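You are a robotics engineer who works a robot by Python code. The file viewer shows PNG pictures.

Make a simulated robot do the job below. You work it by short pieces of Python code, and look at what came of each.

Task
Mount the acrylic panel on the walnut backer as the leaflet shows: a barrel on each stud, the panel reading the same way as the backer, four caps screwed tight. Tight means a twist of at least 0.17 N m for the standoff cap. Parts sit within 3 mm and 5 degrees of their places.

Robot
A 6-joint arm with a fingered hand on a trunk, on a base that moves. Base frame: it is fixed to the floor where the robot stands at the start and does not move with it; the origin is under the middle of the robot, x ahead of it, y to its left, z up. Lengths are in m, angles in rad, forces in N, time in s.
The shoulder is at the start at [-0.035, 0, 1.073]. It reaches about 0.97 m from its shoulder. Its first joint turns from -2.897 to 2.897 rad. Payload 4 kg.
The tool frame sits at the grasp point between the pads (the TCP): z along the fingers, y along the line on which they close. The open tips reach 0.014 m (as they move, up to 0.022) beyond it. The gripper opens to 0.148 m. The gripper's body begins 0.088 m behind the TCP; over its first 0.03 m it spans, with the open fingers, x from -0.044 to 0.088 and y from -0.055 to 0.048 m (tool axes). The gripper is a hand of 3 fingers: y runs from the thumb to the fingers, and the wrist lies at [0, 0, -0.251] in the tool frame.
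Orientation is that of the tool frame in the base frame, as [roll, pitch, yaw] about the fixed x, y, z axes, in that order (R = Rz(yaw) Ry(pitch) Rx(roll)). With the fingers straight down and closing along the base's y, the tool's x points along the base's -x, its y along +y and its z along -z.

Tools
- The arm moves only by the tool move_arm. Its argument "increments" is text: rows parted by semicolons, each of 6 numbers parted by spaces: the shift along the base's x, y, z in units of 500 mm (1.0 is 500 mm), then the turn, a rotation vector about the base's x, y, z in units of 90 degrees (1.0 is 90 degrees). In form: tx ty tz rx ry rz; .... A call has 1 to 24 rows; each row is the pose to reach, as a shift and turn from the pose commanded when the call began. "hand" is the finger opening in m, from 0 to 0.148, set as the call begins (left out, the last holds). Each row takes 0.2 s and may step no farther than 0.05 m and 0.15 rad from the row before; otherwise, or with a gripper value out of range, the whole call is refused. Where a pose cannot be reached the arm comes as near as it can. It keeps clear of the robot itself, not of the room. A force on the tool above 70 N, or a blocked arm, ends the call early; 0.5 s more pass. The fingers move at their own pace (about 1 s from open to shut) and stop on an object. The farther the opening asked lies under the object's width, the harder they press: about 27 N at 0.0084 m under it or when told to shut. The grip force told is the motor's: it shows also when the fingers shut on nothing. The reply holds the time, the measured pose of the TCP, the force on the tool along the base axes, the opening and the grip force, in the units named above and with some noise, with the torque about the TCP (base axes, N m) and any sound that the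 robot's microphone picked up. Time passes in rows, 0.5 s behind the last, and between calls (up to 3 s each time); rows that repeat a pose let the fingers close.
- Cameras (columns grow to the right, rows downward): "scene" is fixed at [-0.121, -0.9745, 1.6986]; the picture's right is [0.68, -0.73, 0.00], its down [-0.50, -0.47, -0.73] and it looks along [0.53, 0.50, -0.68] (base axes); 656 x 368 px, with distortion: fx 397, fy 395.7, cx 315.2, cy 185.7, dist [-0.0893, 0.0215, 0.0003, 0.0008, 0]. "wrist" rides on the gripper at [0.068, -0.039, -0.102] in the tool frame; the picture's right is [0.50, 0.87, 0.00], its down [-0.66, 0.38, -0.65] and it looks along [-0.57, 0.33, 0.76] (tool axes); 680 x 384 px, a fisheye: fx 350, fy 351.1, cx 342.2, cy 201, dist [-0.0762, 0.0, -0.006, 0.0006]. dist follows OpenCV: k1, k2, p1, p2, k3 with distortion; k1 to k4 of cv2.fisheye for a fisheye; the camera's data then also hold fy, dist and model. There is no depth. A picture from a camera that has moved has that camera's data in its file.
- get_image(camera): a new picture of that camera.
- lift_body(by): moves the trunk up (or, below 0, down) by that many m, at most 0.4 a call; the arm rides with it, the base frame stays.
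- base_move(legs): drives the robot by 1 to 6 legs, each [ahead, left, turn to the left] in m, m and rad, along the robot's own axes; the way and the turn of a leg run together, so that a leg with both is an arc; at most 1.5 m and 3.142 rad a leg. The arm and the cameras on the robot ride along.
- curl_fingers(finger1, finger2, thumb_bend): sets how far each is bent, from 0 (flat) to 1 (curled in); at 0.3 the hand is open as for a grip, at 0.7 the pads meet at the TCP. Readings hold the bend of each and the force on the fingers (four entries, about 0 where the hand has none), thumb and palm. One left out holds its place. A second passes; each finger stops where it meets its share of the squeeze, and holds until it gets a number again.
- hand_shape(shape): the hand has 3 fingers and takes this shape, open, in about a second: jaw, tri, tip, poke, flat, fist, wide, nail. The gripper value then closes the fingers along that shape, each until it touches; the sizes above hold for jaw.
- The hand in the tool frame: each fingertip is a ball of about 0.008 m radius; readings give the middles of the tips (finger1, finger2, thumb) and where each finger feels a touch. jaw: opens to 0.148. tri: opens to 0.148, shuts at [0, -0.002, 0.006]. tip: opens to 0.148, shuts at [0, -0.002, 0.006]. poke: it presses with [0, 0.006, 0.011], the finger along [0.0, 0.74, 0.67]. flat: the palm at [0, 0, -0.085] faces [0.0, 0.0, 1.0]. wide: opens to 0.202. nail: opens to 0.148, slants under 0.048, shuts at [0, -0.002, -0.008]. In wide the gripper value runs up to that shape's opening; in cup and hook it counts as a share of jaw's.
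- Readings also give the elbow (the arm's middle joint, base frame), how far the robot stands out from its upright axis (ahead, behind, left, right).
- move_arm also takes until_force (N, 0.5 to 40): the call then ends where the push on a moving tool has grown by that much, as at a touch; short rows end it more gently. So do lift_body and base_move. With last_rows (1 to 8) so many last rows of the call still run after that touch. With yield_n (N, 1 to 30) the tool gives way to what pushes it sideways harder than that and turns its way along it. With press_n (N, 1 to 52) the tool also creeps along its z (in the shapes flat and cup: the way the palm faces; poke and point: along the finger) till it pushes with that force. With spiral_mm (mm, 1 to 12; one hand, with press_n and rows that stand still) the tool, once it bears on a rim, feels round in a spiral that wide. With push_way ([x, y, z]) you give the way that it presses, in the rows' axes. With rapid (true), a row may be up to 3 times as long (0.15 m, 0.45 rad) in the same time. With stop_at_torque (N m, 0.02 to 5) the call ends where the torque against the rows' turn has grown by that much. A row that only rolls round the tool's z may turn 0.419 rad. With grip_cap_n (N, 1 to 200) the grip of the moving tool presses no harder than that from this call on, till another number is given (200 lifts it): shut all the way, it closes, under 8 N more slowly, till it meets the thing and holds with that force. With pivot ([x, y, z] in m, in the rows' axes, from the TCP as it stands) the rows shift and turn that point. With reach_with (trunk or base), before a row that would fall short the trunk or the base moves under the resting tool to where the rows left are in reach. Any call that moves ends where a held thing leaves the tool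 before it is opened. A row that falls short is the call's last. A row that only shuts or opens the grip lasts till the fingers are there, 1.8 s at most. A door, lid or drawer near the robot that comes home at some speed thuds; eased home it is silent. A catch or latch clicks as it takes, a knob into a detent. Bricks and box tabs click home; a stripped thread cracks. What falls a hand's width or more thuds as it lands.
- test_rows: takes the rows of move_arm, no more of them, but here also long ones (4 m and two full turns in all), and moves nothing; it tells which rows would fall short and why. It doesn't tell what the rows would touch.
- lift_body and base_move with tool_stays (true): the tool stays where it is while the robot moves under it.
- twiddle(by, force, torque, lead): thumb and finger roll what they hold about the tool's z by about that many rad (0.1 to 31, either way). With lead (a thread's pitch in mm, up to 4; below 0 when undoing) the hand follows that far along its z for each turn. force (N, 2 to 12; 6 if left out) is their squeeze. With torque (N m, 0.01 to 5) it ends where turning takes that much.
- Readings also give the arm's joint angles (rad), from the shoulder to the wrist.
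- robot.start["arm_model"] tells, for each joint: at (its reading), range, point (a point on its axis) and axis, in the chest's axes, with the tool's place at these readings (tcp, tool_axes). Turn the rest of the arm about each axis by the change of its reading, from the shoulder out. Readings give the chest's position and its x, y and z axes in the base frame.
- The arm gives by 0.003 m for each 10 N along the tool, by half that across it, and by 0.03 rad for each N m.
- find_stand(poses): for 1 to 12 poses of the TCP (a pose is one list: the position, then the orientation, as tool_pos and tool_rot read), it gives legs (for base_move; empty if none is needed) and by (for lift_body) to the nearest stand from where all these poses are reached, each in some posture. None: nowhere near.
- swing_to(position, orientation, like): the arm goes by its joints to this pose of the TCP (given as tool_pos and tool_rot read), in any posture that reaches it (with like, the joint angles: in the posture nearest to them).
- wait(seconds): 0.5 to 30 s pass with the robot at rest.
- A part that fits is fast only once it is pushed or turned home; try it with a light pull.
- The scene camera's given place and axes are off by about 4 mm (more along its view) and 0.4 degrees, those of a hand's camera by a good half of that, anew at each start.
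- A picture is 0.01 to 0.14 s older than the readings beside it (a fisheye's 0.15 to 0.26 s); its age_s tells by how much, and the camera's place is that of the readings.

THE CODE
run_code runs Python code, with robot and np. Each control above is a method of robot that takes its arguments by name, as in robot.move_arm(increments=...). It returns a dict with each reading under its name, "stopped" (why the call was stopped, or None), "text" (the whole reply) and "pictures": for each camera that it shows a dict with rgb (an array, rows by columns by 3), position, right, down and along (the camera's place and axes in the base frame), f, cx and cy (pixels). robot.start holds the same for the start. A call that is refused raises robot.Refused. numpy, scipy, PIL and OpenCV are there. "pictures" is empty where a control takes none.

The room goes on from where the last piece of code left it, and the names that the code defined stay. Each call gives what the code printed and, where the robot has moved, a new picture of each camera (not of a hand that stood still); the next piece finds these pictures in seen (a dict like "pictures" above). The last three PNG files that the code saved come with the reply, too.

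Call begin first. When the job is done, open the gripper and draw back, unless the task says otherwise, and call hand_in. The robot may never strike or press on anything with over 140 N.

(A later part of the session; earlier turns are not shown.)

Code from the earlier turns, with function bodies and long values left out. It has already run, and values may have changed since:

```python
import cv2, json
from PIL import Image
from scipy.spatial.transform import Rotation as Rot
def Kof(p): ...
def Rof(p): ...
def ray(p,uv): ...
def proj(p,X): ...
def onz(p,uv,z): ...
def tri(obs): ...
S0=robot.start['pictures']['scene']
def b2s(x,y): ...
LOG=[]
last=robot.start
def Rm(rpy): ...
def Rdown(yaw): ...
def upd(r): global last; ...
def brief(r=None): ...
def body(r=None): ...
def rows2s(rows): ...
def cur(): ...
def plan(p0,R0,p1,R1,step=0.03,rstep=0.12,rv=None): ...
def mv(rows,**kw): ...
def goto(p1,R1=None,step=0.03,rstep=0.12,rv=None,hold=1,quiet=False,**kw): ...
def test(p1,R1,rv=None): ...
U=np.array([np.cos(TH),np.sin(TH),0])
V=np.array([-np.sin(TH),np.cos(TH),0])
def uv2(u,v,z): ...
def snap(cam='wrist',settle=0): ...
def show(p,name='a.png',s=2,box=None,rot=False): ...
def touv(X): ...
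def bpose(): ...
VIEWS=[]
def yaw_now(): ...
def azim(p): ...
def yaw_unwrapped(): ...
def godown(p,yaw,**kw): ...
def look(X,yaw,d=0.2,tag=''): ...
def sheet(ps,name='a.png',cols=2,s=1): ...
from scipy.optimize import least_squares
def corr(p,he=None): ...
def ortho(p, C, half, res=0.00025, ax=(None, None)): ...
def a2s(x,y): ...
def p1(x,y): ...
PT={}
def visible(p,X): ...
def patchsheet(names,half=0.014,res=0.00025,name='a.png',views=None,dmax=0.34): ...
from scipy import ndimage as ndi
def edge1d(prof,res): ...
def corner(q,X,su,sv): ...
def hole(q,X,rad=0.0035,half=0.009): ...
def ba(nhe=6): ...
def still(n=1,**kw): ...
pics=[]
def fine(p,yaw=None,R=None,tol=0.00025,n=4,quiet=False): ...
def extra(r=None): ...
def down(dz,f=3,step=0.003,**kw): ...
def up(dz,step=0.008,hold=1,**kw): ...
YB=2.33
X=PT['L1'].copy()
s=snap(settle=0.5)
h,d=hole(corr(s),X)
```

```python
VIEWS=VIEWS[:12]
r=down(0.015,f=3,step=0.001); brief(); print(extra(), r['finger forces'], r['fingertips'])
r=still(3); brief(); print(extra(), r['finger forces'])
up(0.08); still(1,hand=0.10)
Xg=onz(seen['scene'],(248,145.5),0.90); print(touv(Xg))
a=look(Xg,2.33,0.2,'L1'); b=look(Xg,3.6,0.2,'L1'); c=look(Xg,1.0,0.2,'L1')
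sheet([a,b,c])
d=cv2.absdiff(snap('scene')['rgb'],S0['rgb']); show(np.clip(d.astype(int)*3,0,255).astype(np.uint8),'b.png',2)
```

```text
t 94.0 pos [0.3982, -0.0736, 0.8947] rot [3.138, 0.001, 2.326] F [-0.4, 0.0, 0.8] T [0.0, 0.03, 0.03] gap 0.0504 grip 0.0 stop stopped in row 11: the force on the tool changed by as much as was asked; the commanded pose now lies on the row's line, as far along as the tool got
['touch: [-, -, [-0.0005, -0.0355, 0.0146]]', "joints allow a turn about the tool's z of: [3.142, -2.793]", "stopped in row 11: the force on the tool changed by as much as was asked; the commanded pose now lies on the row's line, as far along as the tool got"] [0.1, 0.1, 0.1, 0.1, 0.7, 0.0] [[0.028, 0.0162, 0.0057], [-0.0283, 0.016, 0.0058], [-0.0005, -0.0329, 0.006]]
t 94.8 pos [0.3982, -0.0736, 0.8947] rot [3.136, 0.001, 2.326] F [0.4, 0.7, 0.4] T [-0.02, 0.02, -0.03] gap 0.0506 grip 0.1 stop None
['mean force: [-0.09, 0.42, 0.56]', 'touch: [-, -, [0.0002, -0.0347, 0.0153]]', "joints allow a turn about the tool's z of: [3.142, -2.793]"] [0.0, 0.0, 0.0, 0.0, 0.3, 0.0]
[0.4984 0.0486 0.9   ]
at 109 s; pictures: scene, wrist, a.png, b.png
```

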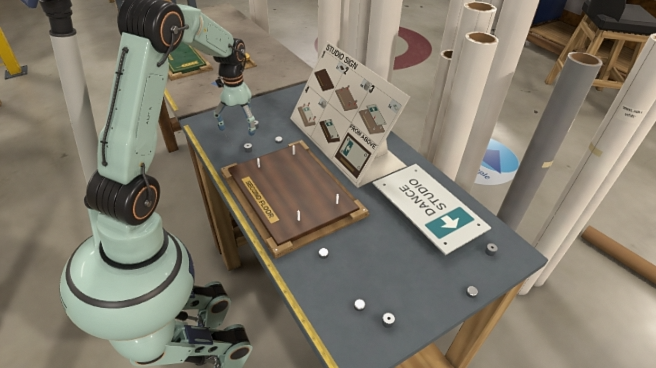

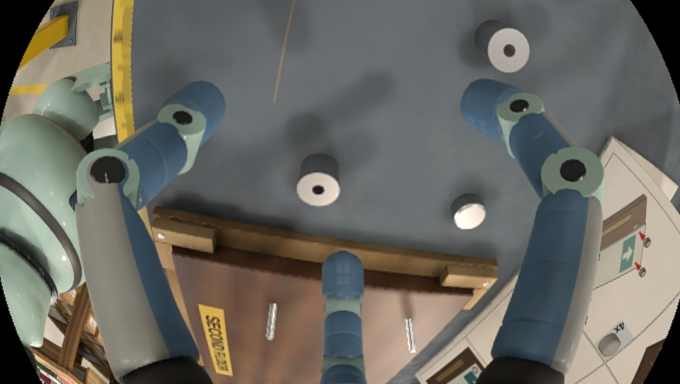

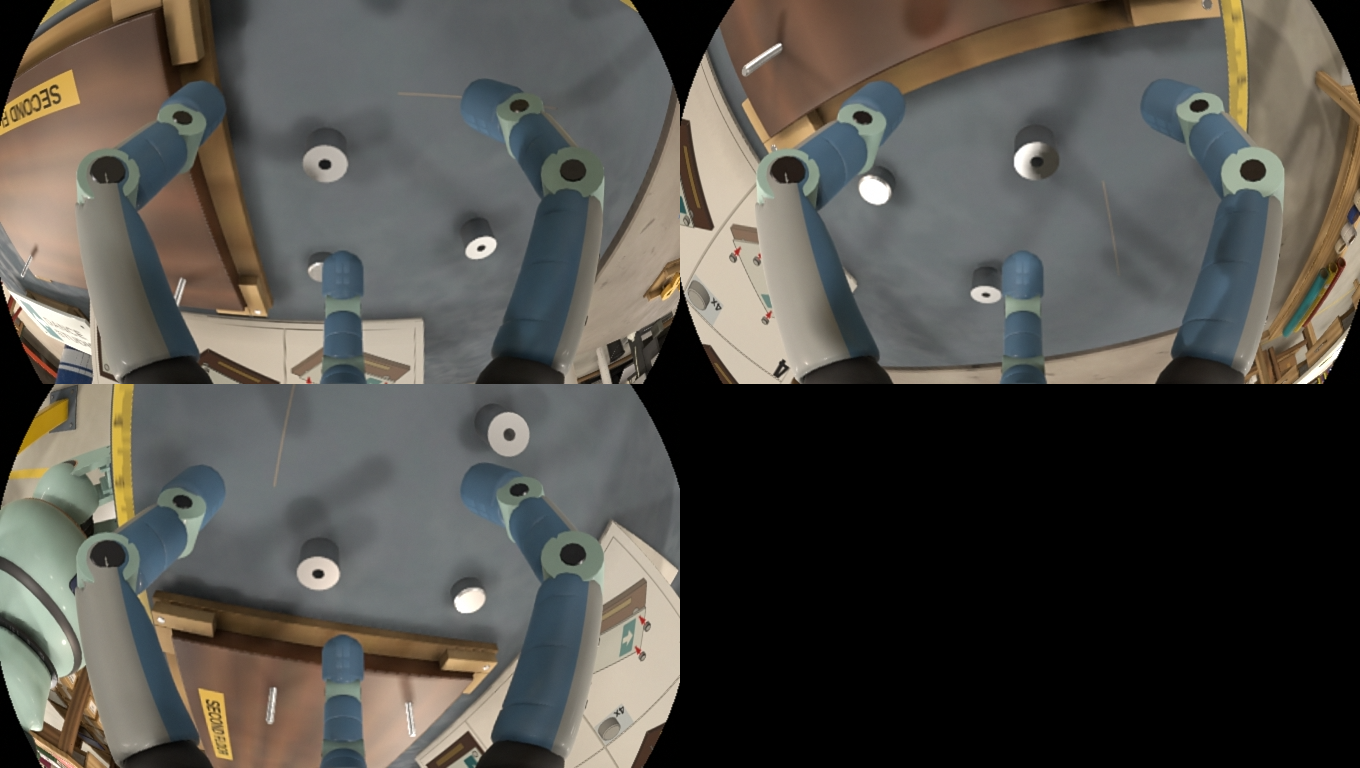

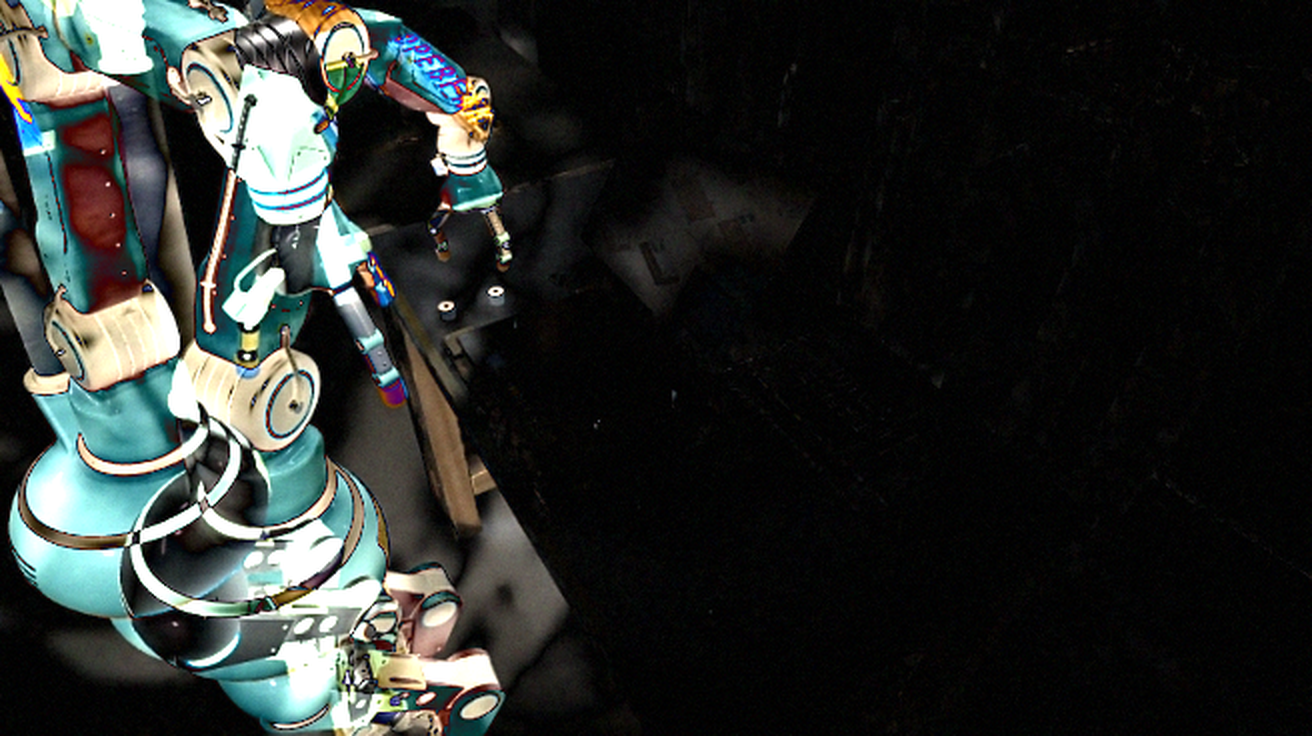

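```python
def loc_hole(vs,X0):
    X=np.array(X0,float)
    for it in range(2):
        obs=[]
        for s in vs:
            q=corr(s); h,d=hole(q,X); obs.append((q,proj(q,h)))
        if len(vs)>1: X,e=tri(obs)
        else: X=h;e=d
    return X,e
X0,e=tri([(corr(a),(325,164)),(corr(b),(357,161)),(corr(c),(318,190))])
X,e=loc_hole([a,b,c],X0); print(touv(X),e); PT['L1']=X
def fine(p,yaw=None,R=None,tol=0.0006,n=4,quiet=False,gain=0.6,ztol=0.0015):
    R=Rdown(yaw) if R is None else R
    for i in range(n):
        p0,R0=cur(); dp=np.array(p)-p0; rv=Rot.from_matrix(R@R0.T).as_rotvec()
        if np.linalg.norm(dp[:2])<tol and abs(dp[2])<ztol and np.linalg.norm(rv)<0.012: break
        if np.linalg.norm(dp)>0.004 or np.linalg.norm(rv)>0.03: goto(p,R,hold=1,quiet=True)
        else:
            row=np.r_[dp*gain,rv*(0.6 if np.linalg.norm(rv)>0.012 else 0)]; mv([row,row])
    if not quiet: brief()
def mark(s,Xs,name='a.png',sc=2,box=None):
    q=corr(s); im=cv2.resize(s['rgb'],None,fx=sc,fy=sc,interpolation=cv2.INTER_CUBIC)
    for X in Xs:
        u=(proj(q,X)+0.5)*sc-0.5; cv2.drawMarker(im,(int(round(u[0])),int(round(u[1]))),(255,0,0),cv2.MARKER_CROSS,10,1)
    if box: im=im[box[1]*sc:box[3]*sc,box[0]*sc:box[2]*sc]
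    Image.fromarray(im).save(name); return im
still(1,hand=0.055)
godown([X[0],X[1],0.935],2.33,quiet=True); fine([X[0],X[1],0.935],2.33)
s=snap(settle=0.5); mark(s,[X])
```

```text
[0.4868 0.0385 0.9011] [array([ 0.9, -0.1]), array([-0.3, -0.4]), array([-0.2,  0.5])]
t 115.6 pos [0.4782, -0.1009, 0.9354] rot [-3.138, 0.0, 2.333] F [0.2, 0.1, -0.4] T [-0.03, 0.02, 0.01] gap 0.0551 grip 0.0 stop None
at 116 s; pictures: scene, wrist, a.png
```

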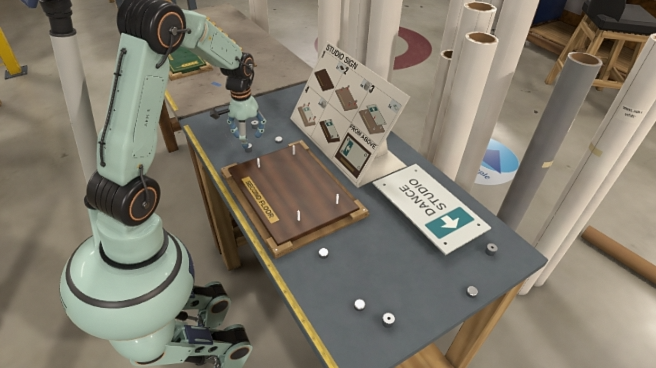

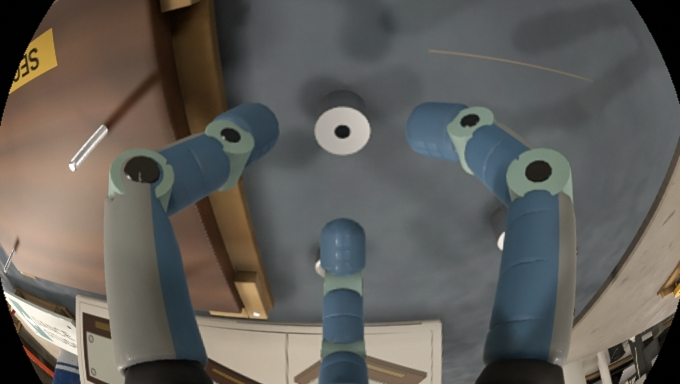

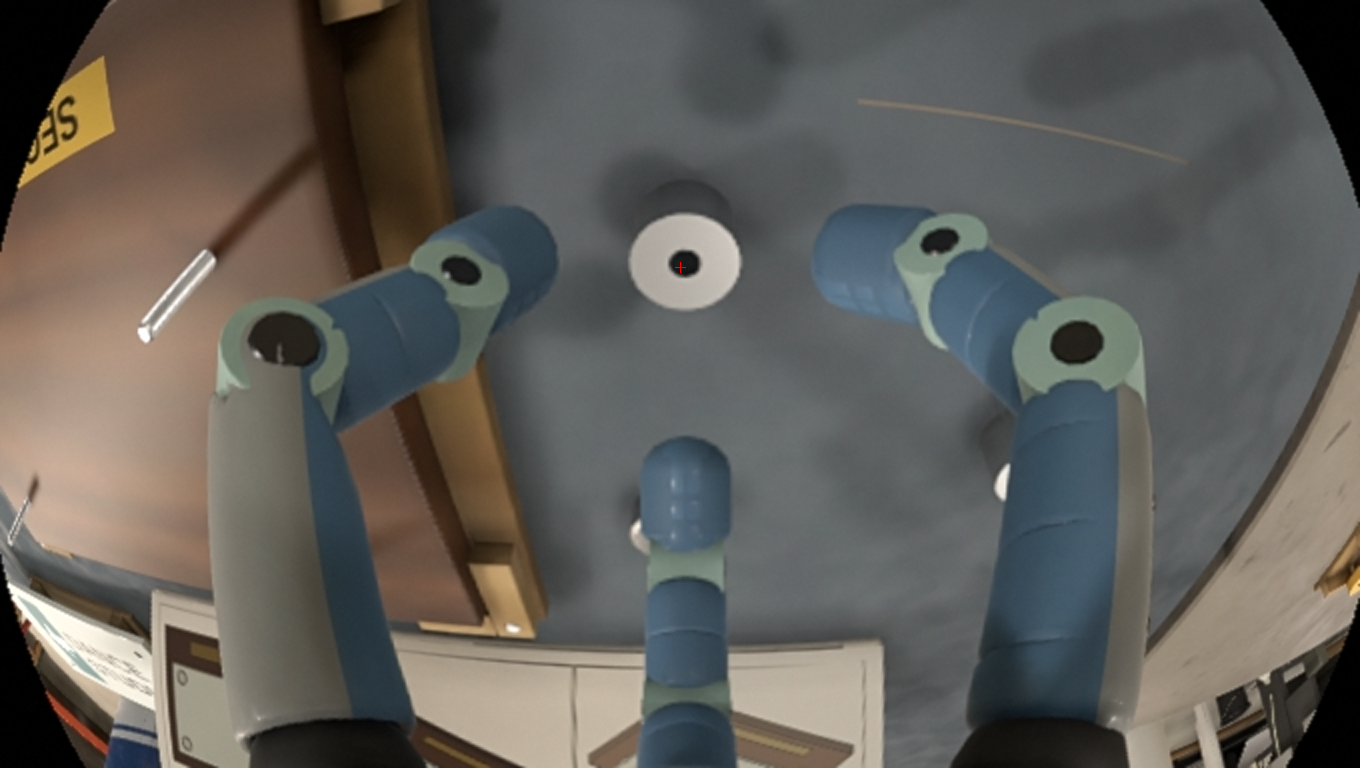

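```python
h,d=hole(corr(s),np.r_[X[:2],0.900]); print(touv(h),d)
Xb=(h+X)/2
goto([Xb[0],Xb[1],0.8995],Rdown(2.33),step=0.01,until_force=6)
still(2,hand=0.0,grip_cap_n=15); r=still(3); brief(); print(extra(),r['fingertips'],r['finger forces'])
zgrip=last['tool_pos'][2]
s1=snap()
up(0.07); brief()
s2=snap(settle=0.5); sheet([s1,s2])
def intool(s,X): return Rm(s['tool_rot']).T@(np.array(X)-s['tool_pos'])
def held_hole(s,ztool):
    X=s['tool_pos']+Rm(s['tool_rot'])@np.array([0,0,ztool]); h,d=hole(corr(s),X); return intool(s,h),d
print(held_hole(s1,zgrip-0.900),held_hole(s2,zgrip-0.900))
```

```text
[0.4863 0.0393 0.9   ] 0.006946693661680356
t 117.9 pos [0.4786, -0.1009, 0.8991] rot [-3.138, -0.002, 2.333] F [-0.2, 0.4, -0.7] T [-0.02, -0.04, -0.01] gap 0.0551 grip 0.1 stop None
t 121.1 pos [0.4786, -0.1009, 0.8991] rot [-3.138, -0.002, 2.333] F [-0.4, -0.6, 0.1] T [0.0, 0.02, 0.01] gap 0.0201 grip 14.2 stop None
['mean force: [-0.06, -0.05, 0.12]', 'touch: [[0.0088, 0.0076, 0.0044], [-0.0141, 0.0084, 0.0048], [-0.001, -0.0069, 0.0056]]', "joints allow a turn about the tool's z of: [3.316, -2.618]"] [[0.0138, 0.0075, 0.005], [-0.0191, 0.0106, 0.0047], [0.0, -0.0134, 0.0052]] [9.9, 12.0, 0.1, 0.0, 10.6, 0.1]
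t 123.5 pos [0.4769, -0.1026, 0.9694] rot [-3.138, -0.002, 2.333] F [0.0, 0.4, -0.7] T [-0.02, 0.03, 0.0] gap 0.0201 grip 14.6 stop None
(array([-0.0043,  0.0043, -0.0009]), np.float64(0.0069468408772582506)) (array([-0.0039,  0.006 , -0.0009]), np.float64(0.006630849839813557))
at 124 s; pictures: scene, wrist, a.png
```

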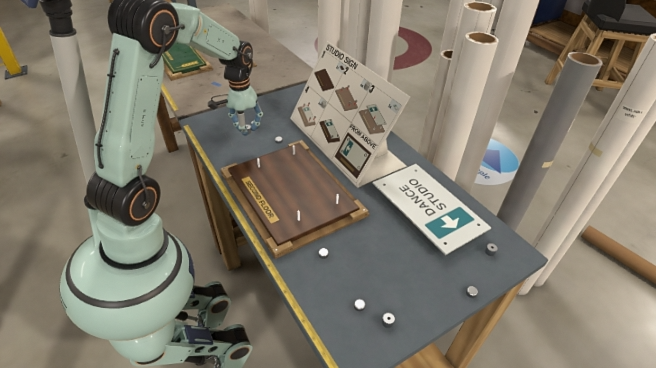

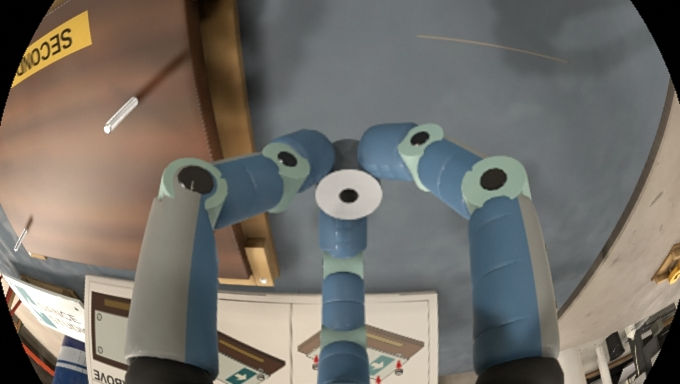

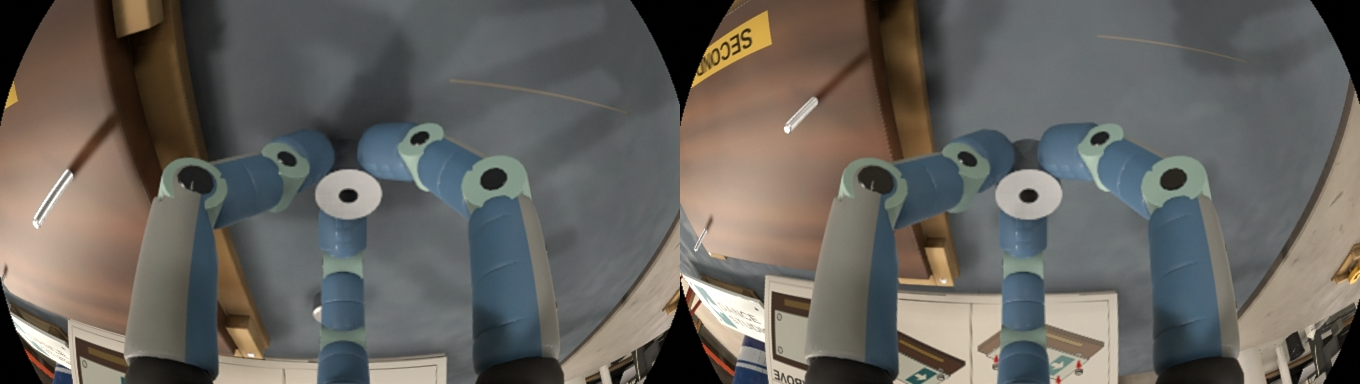

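```python
def held_hole(s,ztool,guess=(0,0)):
    q=corr(s); Rt=Rm(s['tool_rot'])
    X=s['tool_pos']+Rt@np.array([guess[0],guess[1],ztool])
    o=ortho(q,X,0.012,0.0002).astype(float).mean(2)
    k=ndi.gaussian_filter(o,30)-ndi.gaussian_filter(o,10); n=len(o); yy,xx=(np.mgrid[:n,:n]-(n-1)/2)*0.0002
    k[np.hypot(xx,yy)>0.009]=-1e9; j=np.unravel_index(np.argmax(k),k.shape); X=X-xx[j]*V-yy[j]*U
    for it in range(2): X,d=hole(q,X)
    return intool(s,X),d
def rim(q,X,r0=0.0125,dr=0.003,sign=-1):
    # radial edge points of a round top face at X's height; circle fit
    ang=np.linspace(0,2*np.pi,72,endpoint=False); rr=np.arange(r0-dr,r0+dr,0.0001)
    P=np.array(X)+rr[None,:,None]*np.stack([np.cos(ang),np.sin(ang),0*ang],1)[:,None,:]
    uv=proj(q,P.reshape(-1,3)).reshape(len(ang),len(rr),2).astype(np.float32)
    g=cv2.remap(q['rgb'].astype(np.float32).mean(2),uv[...,0],uv[...,1],cv2.INTER_CUBIC)
    d=sign*np.gradient(ndi.gaussian_filter1d(g,2,axis=1),axis=1); k=d.argmax(1); r=rr[k]; w=d.max(1)
    pts=np.c_[r*np.cos(ang),r*np.sin(ang)]
    s=least_squares(lambda x:(np.hypot(*(pts-x[:2]).T)-x[2])*1000,[0,0,r0],loss='cauchy',f_scale=0.2,x_scale=0.001)
    A=np.c_[np.ones(72),np.cos(ang),np.sin(ang),np.cos(2*ang),np.sin(2*ang)]
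    e=least_squares(lambda x:(A@x-r*1000),[r0*1000,0,0,0,0],loss='cauchy',f_scale=0.2).x
    return np.array(X)+np.r_[s.x[:2],0],s.x[2],e
for ss in (s1,s2):
    o,d=held_hole(ss,zgrip-0.9); Xw=ss['tool_pos']+Rm(ss['tool_rot'])@o
    c,rad,e=rim(corr(ss),Xw); print(o,d,intool(ss,c),rad,e)
print(rim(corr(s),h))
def circ3(P):
    P=np.array(P)[:,:2]; A=2*(P[1:]-P[0]); b=(P[1:]**2).sum(1)-(P[0]**2).sum(); c=np.linalg.solve(A,b); return c,np.linalg.norm(P[0]-c)
print(circ3(last['fingertips']))
show(s2,'a.png',6,(270,110,420,260))
```

```text
[-0.0043  0.0044 -0.0009] 0.006990284144199688 [-0.0043  0.0044 -0.0009] 0.012559270157797025 [12.5556 -0.0259  0.0425 -0.1395  0.0742]
[-0.0041  0.0061 -0.0009] 0.006925912261856769 [-0.0041  0.0061 -0.0009] 0.012456148656342219 [12.4512 -0.0347  0.0108 -0.1235  0.0651]
(array([ 0.4774, -0.1004,  0.9   ]), np.float64(0.012498269689912482), array([12.499 , -0.0569,  0.0399, -0.0288, -0.0122]))
(array([-0.0029,  0.0046]), np.float64(0.01730935229268016))
at 124 s; pictures: a.png
```

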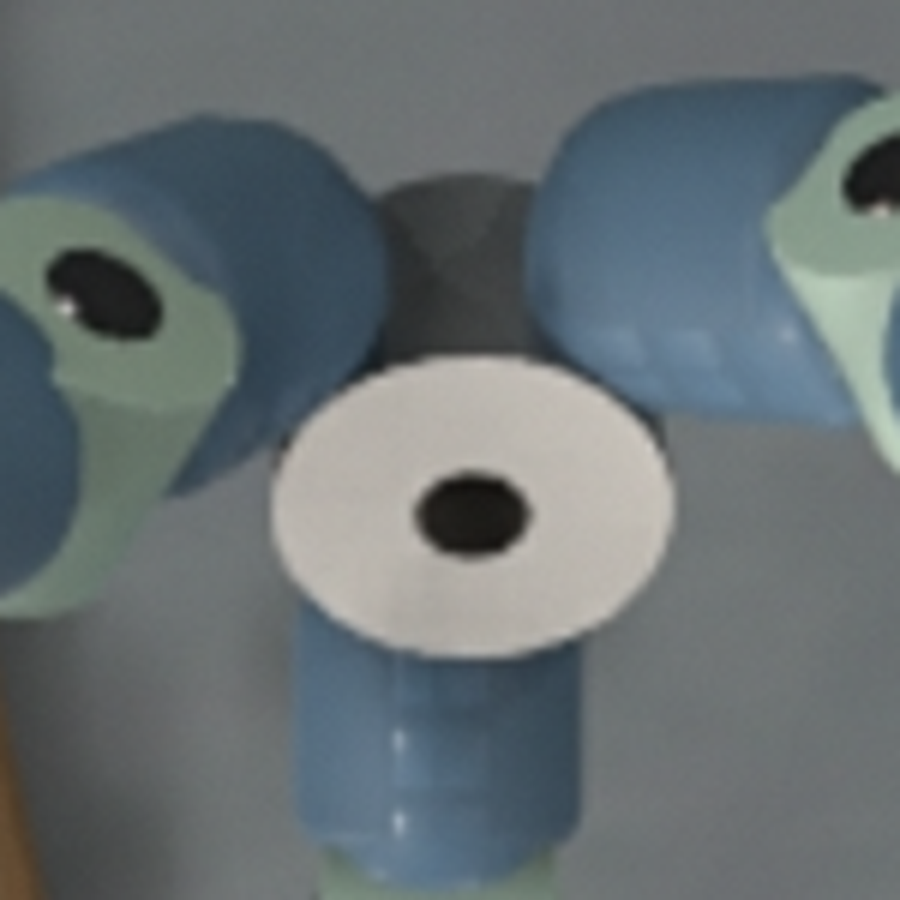

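```python
for ss in VIEWS+[s,s1,s2]:
    Rt=Rm(ss['tool_rot']); print(intool(ss,ss['position']),Rt.T@ss['along'],Rt.T@ss['right'])
for r in LOG[-3:]: brief(r)
print(seen['wrist']['position'],s2['position'])
upd(robot.wait(seconds=0.5)); brief()
```

```text
[ 0.0674 -0.0398 -0.1021] [-0.5647  0.3291  0.7569] [ 0.5004  0.8658 -0.003 ]
[ 0.0683 -0.0401 -0.1035] [-0.5651  0.3295  0.7564] [ 0.5001  0.8659 -0.0035]
[ 0.0684 -0.04   -0.1024] [-0.5662  0.3274  0.7566] [ 0.4991  0.8665 -0.0016]
[ 0.0678 -0.0371 -0.1021] [-0.5682  0.3261  0.7555] [0.4988 0.8667 0.001 ]
[ 0.0683 -0.039  -0.102 ] [-0.5668  0.3265  0.7563] [0.4998 0.8662 0.0006]
[ 0.0681 -0.0399 -0.1023] [-0.5653  0.3281  0.7568] [ 0.5014  0.8652 -0.0005]
[ 0.0683 -0.0387 -0.1012] [-0.5682  0.329   0.7543] [ 0.4991  0.8666 -0.002 ]
[ 0.0699 -0.0393 -0.1021] [-0.567   0.3296  0.7549] [0.5027 0.8644 0.0001]
[ 0.0679 -0.0407 -0.1006] [-0.5649  0.3276  0.7573] [ 0.501   0.8654 -0.0004]
[ 0.067  -0.0385 -0.1011] [-0.5655  0.327   0.7571] [0.5012 0.8654 0.0006]
[ 0.0685 -0.0404 -0.1032] [-0.5669  0.327   0.7561] [0.4996 0.8662 0.    ]
[ 0.068  -0.0388 -0.1019] [-0.5678  0.3276  0.7551] [0.5007 0.8657 0.0009]
[ 0.0672 -0.0396 -0.1012] [-0.5649  0.3276  0.7574] [ 0.5001  0.866  -0.0015]
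[ 0.0656 -0.0395 -0.1017] [-0.567   0.3268  0.7561] [0.4996 0.8662 0.0002]
[ 0.0687 -0.0403 -0.101 ] [-0.5686  0.3286  0.7541] [ 0.4998  0.8661 -0.0006]
[ 0.068  -0.0393 -0.1012] [-0.565   0.3264  0.7577] [ 0.4992  0.8665 -0.001 ]
[ 0.0688 -0.0406 -0.1018] [-0.5685  0.3262  0.7553] [0.4992 0.8665 0.0016]
[ 0.0681 -0.0386 -0.1011] [-0.5665  0.3256  0.757 ] [0.4991 0.8665 0.0008]
t 121.1 pos [0.4786, -0.1009, 0.8991] rot [-3.138, -0.002, 2.333] F [-0.4, -0.6, 0.1] T [0.0, 0.02, 0.01] gap 0.0201 grip 14.2 stop None
t 123.5 pos [0.4769, -0.1026, 0.9694] rot [-3.138, -0.002, 2.333] F [0.0, 0.4, -0.7] T [-0.02, 0.03, 0.0] gap 0.0201 grip 14.6 stop None
t 124.0 pos [0.4769, -0.1027, 0.9694] rot [-3.138, -0.002, 2.333] F [0.5, -0.4, -0.8] T [0.0, 0.01, 0.02] gap 0.02 grip 15.5 stop None
[ 0.4024 -0.08    1.0708] [ 0.4024 -0.08    1.0708]
t 124.5 pos [0.4769, -0.1027, 0.9693] rot [-3.138, -0.002, 2.333] F [-0.4, 0.2, -1.2] T [0.01, 0.01, 0.01] gap 0.02 grip 14.8 stop None
at 125 s; pictures: scene, wrist
```

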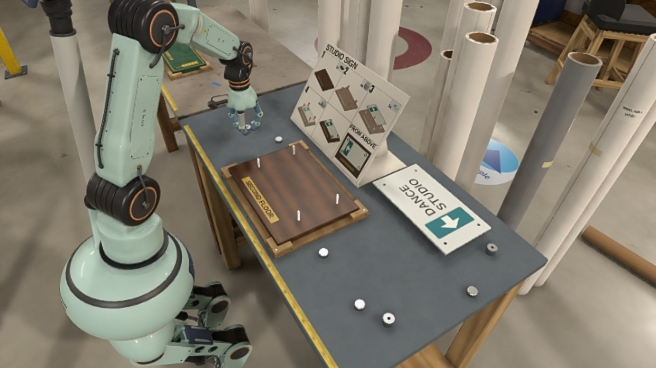

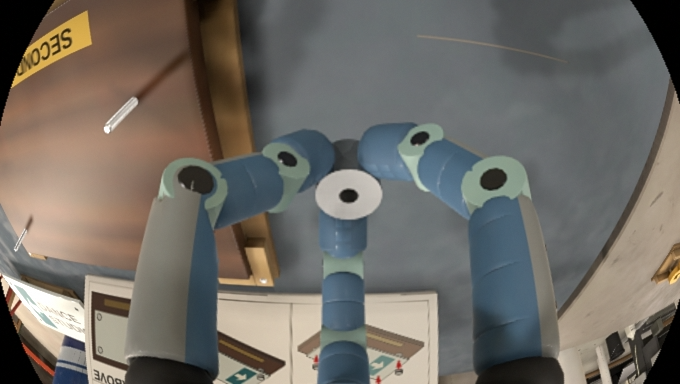

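```python
allv=VIEWS+[s,s1,s2]
CM=np.mean([intool(ss,ss['position']) for ss in allv],0)
RM=Rot.from_matrix([Rm(ss['tool_rot']).T@Rof(ss) for ss in allv]).mean().as_matrix()
print(CM,RM.T)
def fromtool(ss,w=1.0):
    q=dict(ss);Rt=Rm(ss['tool_rot']); pos=ss['tool_pos']+Rt@CM; R=Rt@RM
    q['position']=w*pos+(1-w)*ss['position']
    R=Rot.from_rotvec(w*Rot.from_matrix(R@Rof(ss).T).as_rotvec()).as_matrix()@Rof(ss)
    q['right'],q['down'],q['along']=R.T; return q
keep=VIEWS
for w in (0,0.25,0.5,1):
    VIEWS=[fromtool(v,w) for v in keep]; print(w,end=' '); ba(6)
VIEWS=keep
def campose(ss):
    Rt=Rof(ss)@RM.T; return ss['position']-Rt@CM,Rt
for ss in (s,s1,s2): print(campose(ss)[0],ss['tool_pos'],Rot.from_matrix(campose(ss)[1]).as_euler('xyz'))
```

```text
[ 0.068  -0.0395 -0.1018] [[ 0.5001  0.866  -0.0005]
 [-0.655   0.3779 -0.6544]
 [-0.5665  0.3275  0.7562]]
0 rms 0.40744159308124406 he [ 0.0007  0.0004 -0.0006 -0.003  -0.0015 -0.0003] sd [0.0004 0.0027 0.0031 0.0016 0.0014 0.001 ]
0.25 rms 0.30237094954819776 he [ 0.0005  0.0001 -0.0003 -0.003  -0.0006  0.0005] sd [0.0002 0.002  0.0023 0.0011 0.0009 0.0007]
0.5 rms 0.2775744182491114 he [ 0.0003 -0.0002  0.     -0.003   0.0004  0.0015] sd [0.0002 0.0018 0.0021 0.0009 0.0008 0.0006]
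1 rms 0.4695222491736124 he [-0.0003  0.0001 -0.0004 -0.0022  0.0025  0.0031] sd [0.0004 0.0031 0.0035 0.0019 0.0015 0.0012]
[ 0.4782 -0.1008  0.9346] [ 0.4783 -0.1009  0.9354] [-3.1373 -0.0024  2.3319]
[ 0.4773 -0.1015  0.8992] [ 0.4786 -0.1009  0.8991] [-3.1369  0.0002  2.332 ]
[ 0.4773 -0.1022  0.9686] [ 0.4769 -0.1027  0.9694] [-3.1363 -0.0025  2.3319]
at 125 s; pictures: none, as the robot has not moved
```

```python
def fuse(ss):
    if ss.get('fused'): return ss
    q=fromtool(ss,0.5); q['raw_tool']=ss['tool_pos']; q['raw_cam']=ss['position']; p,R=campose(q); q['tool_pos']=p; q['tool_rot']=Rot.from_matrix(R).as_euler('xyz'); q['fused']=True; return q
VIEWS=[fuse(v) for v in VIEWS]
def snap(cam='wrist',settle=0):
    if settle: upd(robot.wait(seconds=settle))
    p=robot.get_image(camera=cam)['pictures'][cam]
    if cam!='wrist': return p
    p['tool_pos']=np.array(last['tool_pos']);p['tool_rot']=np.array(last['tool_rot'])
    return fuse(p)
HE,pts=ba(6); 
for n in pts:
    if n!='L1': PT[n]=pts[n]
    print(n,touv(pts[n]))
PT['studFR']=PT['stud']
s2=fuse(s2); ob,d=held_hole(s2,-0.0008); print(ob,d)
def shift(d,R=None,step=0.01,hold=1,**kw):
    d=np.array(d,float); n=int(max(1,np.ceil(np.linalg.norm(d)/step)))
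    rows=[np.r_[d*(i+1)/n,0,0,0] for i in range(n)]; return mv(rows+[rows[-1]]*hold,**kw)
T=PT['studFL']; yaw=2.33
tgt=np.r_[T[:2],T[2]+0.020+0.025]-Rdown(yaw)@ob
goto(np.r_[cur()[0][:2],tgt[2]],quiet=True); godown(tgt,yaw)
s=snap(settle=0.5); print(s['tool_pos'],tgt,s['tool_rot']); mark(s,[T,PT['studBL']],sc=6,box=(260,80,430,240))
```

```text
rms 0.2775744182491114 he [ 0.0003 -0.0002  0.     -0.003   0.0004  0.0015] sd [0.0002 0.0018 0.0021 0.0009 0.0008 0.0006]
labA [ 0.4059 -0.3109  0.9065]
labB [ 0.43   -0.3107  0.9066]
labC [ 0.404  -0.1102  0.9061]
labD [ 0.4282 -0.1101  0.906 ]
L1 [0.403  0.0427 0.8988]
L2 [0.5599 0.1504 0.8997]
screwFR [ 0.3822 -0.3897  0.9   ]
screwFL [ 0.3788 -0.0321  0.8993]
screwBL [ 0.6464 -0.0288  0.8992]
stud [ 0.4751 -0.3354  0.938 ]
studFL [ 0.4729 -0.0844  0.9373]
studBL [ 0.5923 -0.0836  0.9379]
studBR [ 0.5941 -0.3335  0.9393]
[-0.0042  0.0053 -0.0008] 0.006930367839812155
t 126.7 pos [0.4229, -0.2142, 0.9812] rot [3.138, -0.001, 2.326] F [0.1, 0.5, -0.4] T [-0.02, 0.01, 0.0] gap 0.02 grip 15.3 stop None
[ 0.4219 -0.2138  0.9806] [ 0.4227 -0.2159  0.9815] [ 3.1397 -0.0018  2.3256]
at 127 s; pictures: scene, wrist, a.png
```

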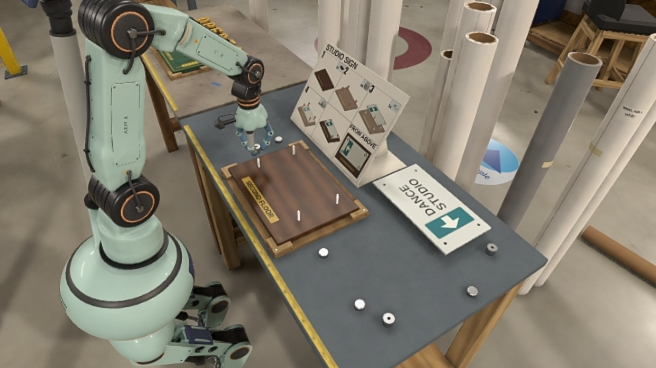

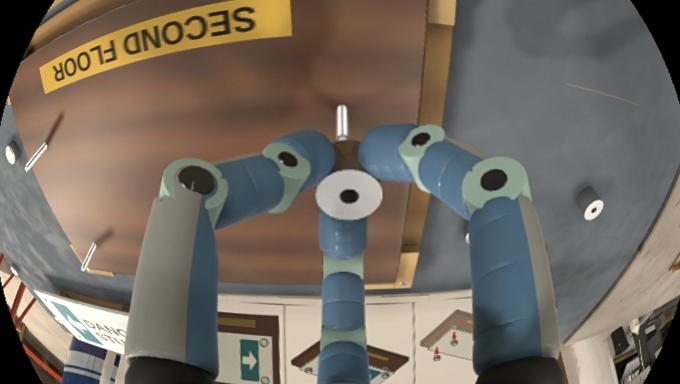

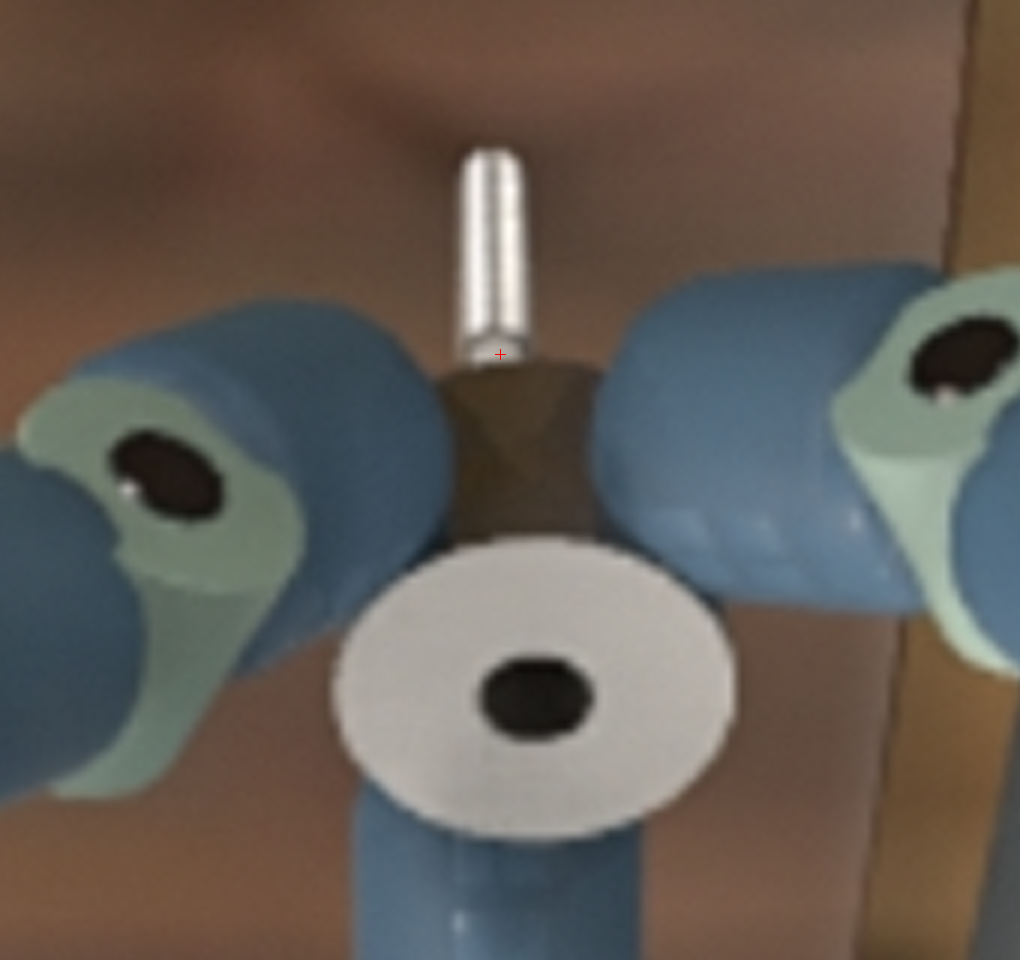

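```python
def align(T,ob,z,tol=0.0005,n=3):
    """put tool point ob (xy) over T with the TCP at z, by the fused pose"""
    for i in range(n+1):
        s=snap(settle=0.5); Pw=s['tool_pos']+Rm(s['tool_rot'])@ob
        e=np.r_[np.array(T[:2])-Pw[:2],z-s['tool_pos'][2]]
        print('  align err',e*1000)
        if (np.linalg.norm(e[:2])<tol and abs(e[2])<0.002) or i==n: return s
        if abs(e[2])<0.002: e[2]=0; e*=0.7
        shift(e)
obb=ob+np.array([0,0,0.02])
s=align(T,obb,0.962)
r=down(0.012,f=2.5,step=0.002); brief(); print(extra())
```

```text
align err [  0.8448  -2.1287 -18.5445]
  align err [ 0.9661  1.4269 -0.6549]
  align err [-1.9632  0.5291 -0.6989]
  align err [ 0.9673  0.3224 -0.9011]
t 133.0 pos [0.4224, -0.2165, 0.9499] rot [3.14, -0.001, 2.326] F [1.3, 0.1, -0.8] T [0.03, 0.0, 0.0] gap 0.0194 grip 14.6 stop None
['touch: [[0.0089, 0.0081, 0.0055], [-0.0142, 0.0103, 0.0048], [-0.001, -0.0069, 0.0051]]', "joints allow a turn about the tool's z of: [3.665, -2.269]"]
at 133 s; pictures: scene, wrist
```

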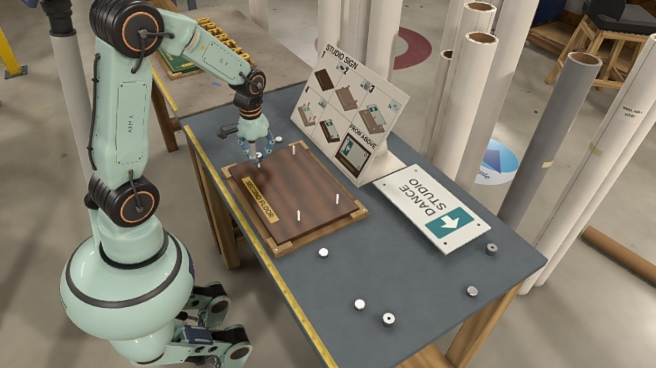

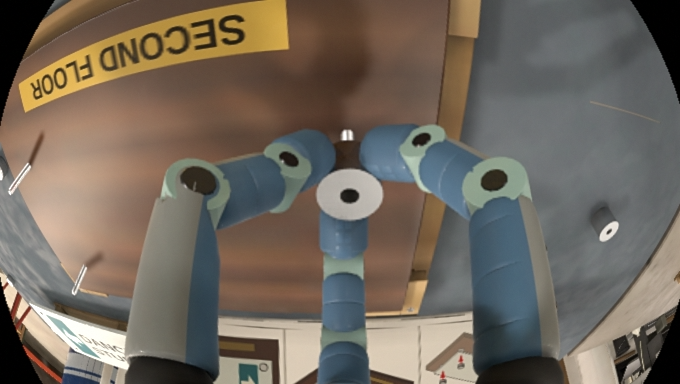

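```python
r=down(0.028,f=4,step=0.002); brief(); print(extra())
r=still(3); brief(); print(extra())
s=snap(); show(s,'a.png',5,(260,80,430,240)); print(held_hole(s,-0.0008))
```

```text
t 136.3 pos [0.4227, -0.2162, 0.9243] rot [3.138, -0.001, 2.326] F [-0.3, 0.1, 2.5] T [0.02, 0.02, -0.01] gap 0.0206 grip 14.6 stop None
['touch: [[0.0085, 0.0064, 0.0046], [-0.0141, 0.0095, 0.0044], [-0.0019, -0.0073, 0.0043]]', "joints allow a turn about the tool's z of: [3.665, -2.269]"]
t 137.4 pos [0.4227, -0.2162, 0.9243] rot [3.138, -0.001, 2.326] F [-0.7, -1.0, 2.3] T [-0.01, -0.03, 0.03] gap 0.0206 grip 15.2 stop None
['mean force: [0.16, 0.26, 2.46]', 'touch: [[0.0091, 0.0077, 0.0048], [-0.0144, 0.0099, 0.0053], [-0.0004, -0.0063, 0.0049]]', "joints allow a turn about the tool's z of: [3.665, -2.269]"]
(array([ 0.0142, -0.0095, -0.0008]), np.float64(0.00611656999808923))
at 137 s; pictures: scene, wrist, a.png
```

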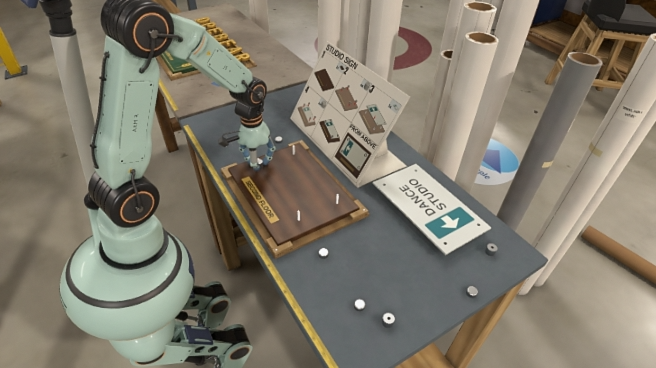

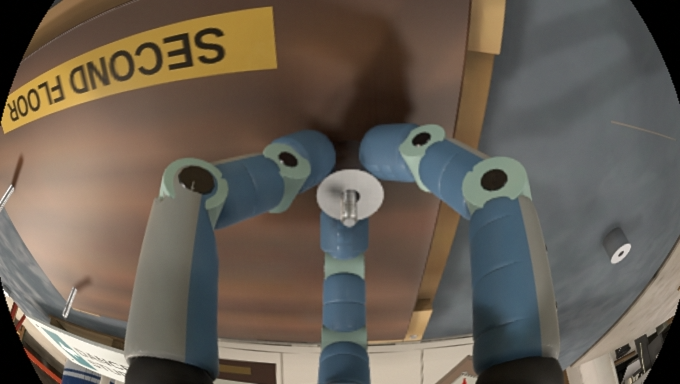

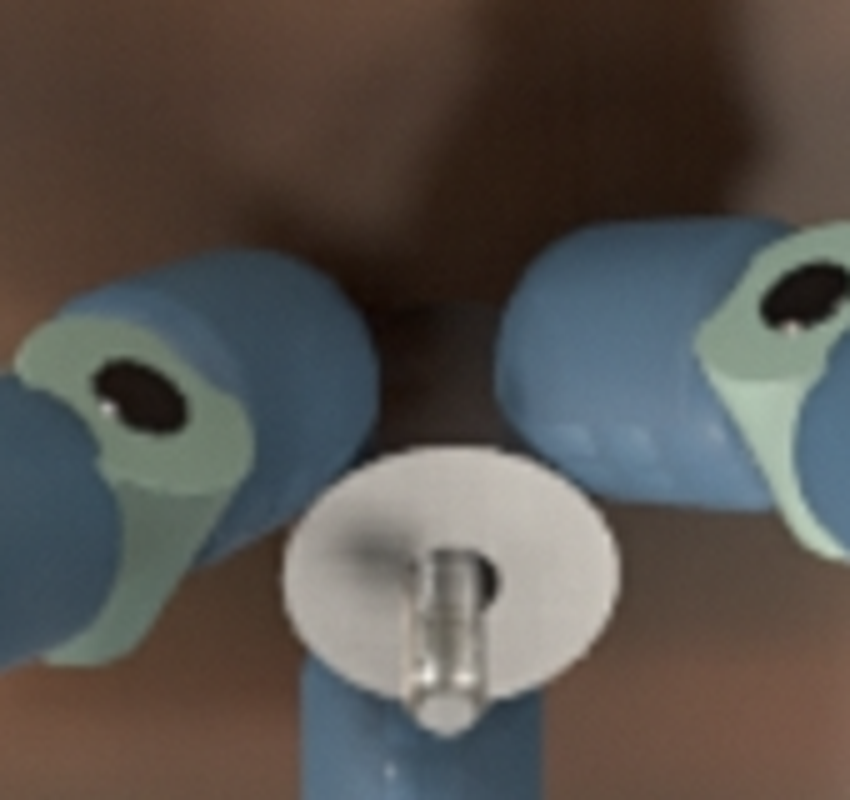

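```python
still(2,hand=0.055); up(0.06)
def blob(s,X,half=0.03):
    """centre of the round top nearest to X (at X's height), by ring matching"""
    q=corr(s); res=0.0005; o=ortho(q,X,half,res).astype(np.float32).mean(2)
    gy,gx=np.gradient(ndi.gaussian_filter(o,1.2)); n=len(o); acc=np.zeros_like(o)
    for a in np.linspace(0,2*np.pi,48,endpoint=False):
        g=-(gx*np.cos(a)+gy*np.sin(a)); g=np.clip(g,-3,6)
        acc+=ndi.shift(g,(-25*np.sin(a),-25*np.cos(a)),order=1)
    j=np.unravel_index(acc.argmax(),acc.shape)
    return np.array(X)-(j[1]-(n-1)/2)*res*V-(j[0]-(n-1)/2)*res*U, acc.max()/48
def hover(X,yaw,name,dz=0.035,g=0.055):
    X=np.array(X,float)
    p=cur()[0]
    if p[2]<0.975: up(0.98-p[2],step=0.02)
    godown([X[0],X[1],0.98],yaw,quiet=True,hand=g)
    godown([X[0],X[1],X[2]+dz],yaw,quiet=True)
    s=snap(settle=0.6); B,sc=blob(s,X); c,rad,e=rim(corr(s),B)
    print('score',sc,'found',touv(c),'rad',rad,'moved',(c-X)*1000); mark(s,[c],name); return s,c
s,c=hover(np.r_[PT['L2'][:2],0.900],2.6,'a.png')
```

```text
score 6.0 found [0.5583 0.1504 0.9   ] rad 0.012413882756676453 moved [-1.4973  0.4872  0.    ]
at 145 s; pictures: scene, wrist, a.png
```

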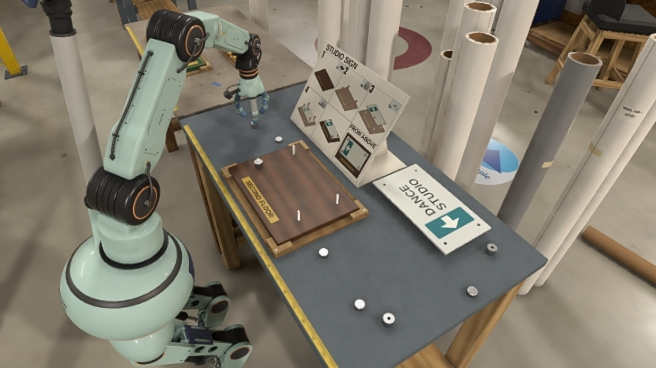

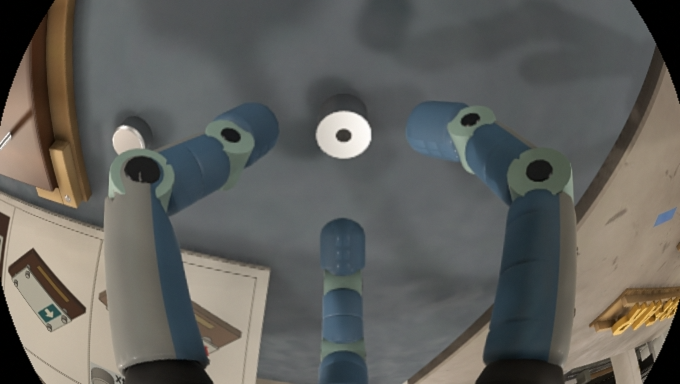

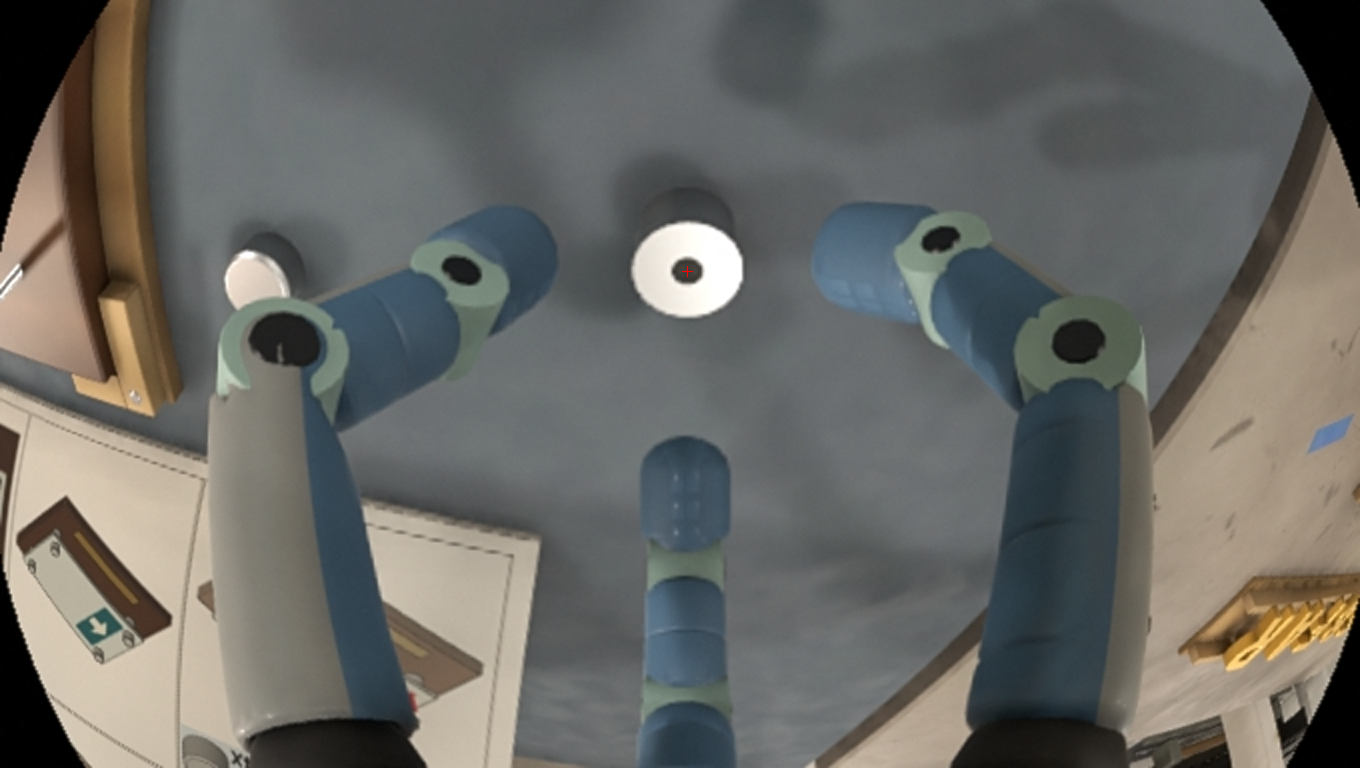

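```python
def grab(s,c,z,cap=15,ztop=0.900):
    d=np.r_[c[:2]-s['tool_pos'][:2],z-s['tool_pos'][2]]
    r=shift(d,step=0.008,until_force=6)
    if r['stopped']: print('STOP',r['stopped']); return
    still(2,hand=0.031); still(2,hand=0.0,grip_cap_n=cap); r=still(3); brief(); print(extra()[:2],circ3(r['fingertips']))
    s1=snap(); zt=s1['tool_pos'][2]-ztop
    up(0.085,step=0.012); s2=snap(settle=0.5); brief()
    return s1,s2,zt
s1,s2,zt=grab(s,c,0.8995)
ob,d=held_hole(s2,zt,circ3(last['fingertips'])[0]); print(ob,d,rim(corr(s2),s2['tool_pos']+Rm(s2['tool_rot'])@ob)[1:])
def over(T,ob,yaw,z=0.988):
    tgt=np.r_[np.array(T[:2])-(Rdown(yaw)@ob)[:2],z]
    godown(tgt,yaw,quiet=True); s=snap(settle=0.6); mark(s,[T],sc=6,box=(260,80,430,240)); return s
T=PT['studBL'].copy();T[2]=0.938
s=over(T,ob,2.33)
```

```text
t 150.2 pos [0.5812, -0.0153, 0.9016] rot [3.136, -0.001, 2.597] F [0.3, -0.1, 1.1] T [0.01, -0.04, -0.01] gap 0.0181 grip 14.8 stop None
['mean force: [0.13, -0.11, 0.04]', 'touch: [[0.011, 0.007, 0.0056], [-0.0109, 0.007, 0.0056], [-0.0002, -0.012, 0.0059]]'] (array([0.0004, 0.0009]), np.float64(0.017625320441195285))
t 152.7 pos [0.5788, -0.0159, 0.9869] rot [3.136, -0.001, 2.597] F [0.7, -0.1, -0.4] T [0.0, 0.01, 0.02] gap 0.0181 grip 14.7 stop None
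[-0.0002  0.0016  0.0006] 0.0069399341477953055 (np.float64(0.01252419072255195), array([12.5248, -0.0409,  0.0515,  0.0008, -0.0847]))
at 155 s; pictures: scene, wrist, a.png
```

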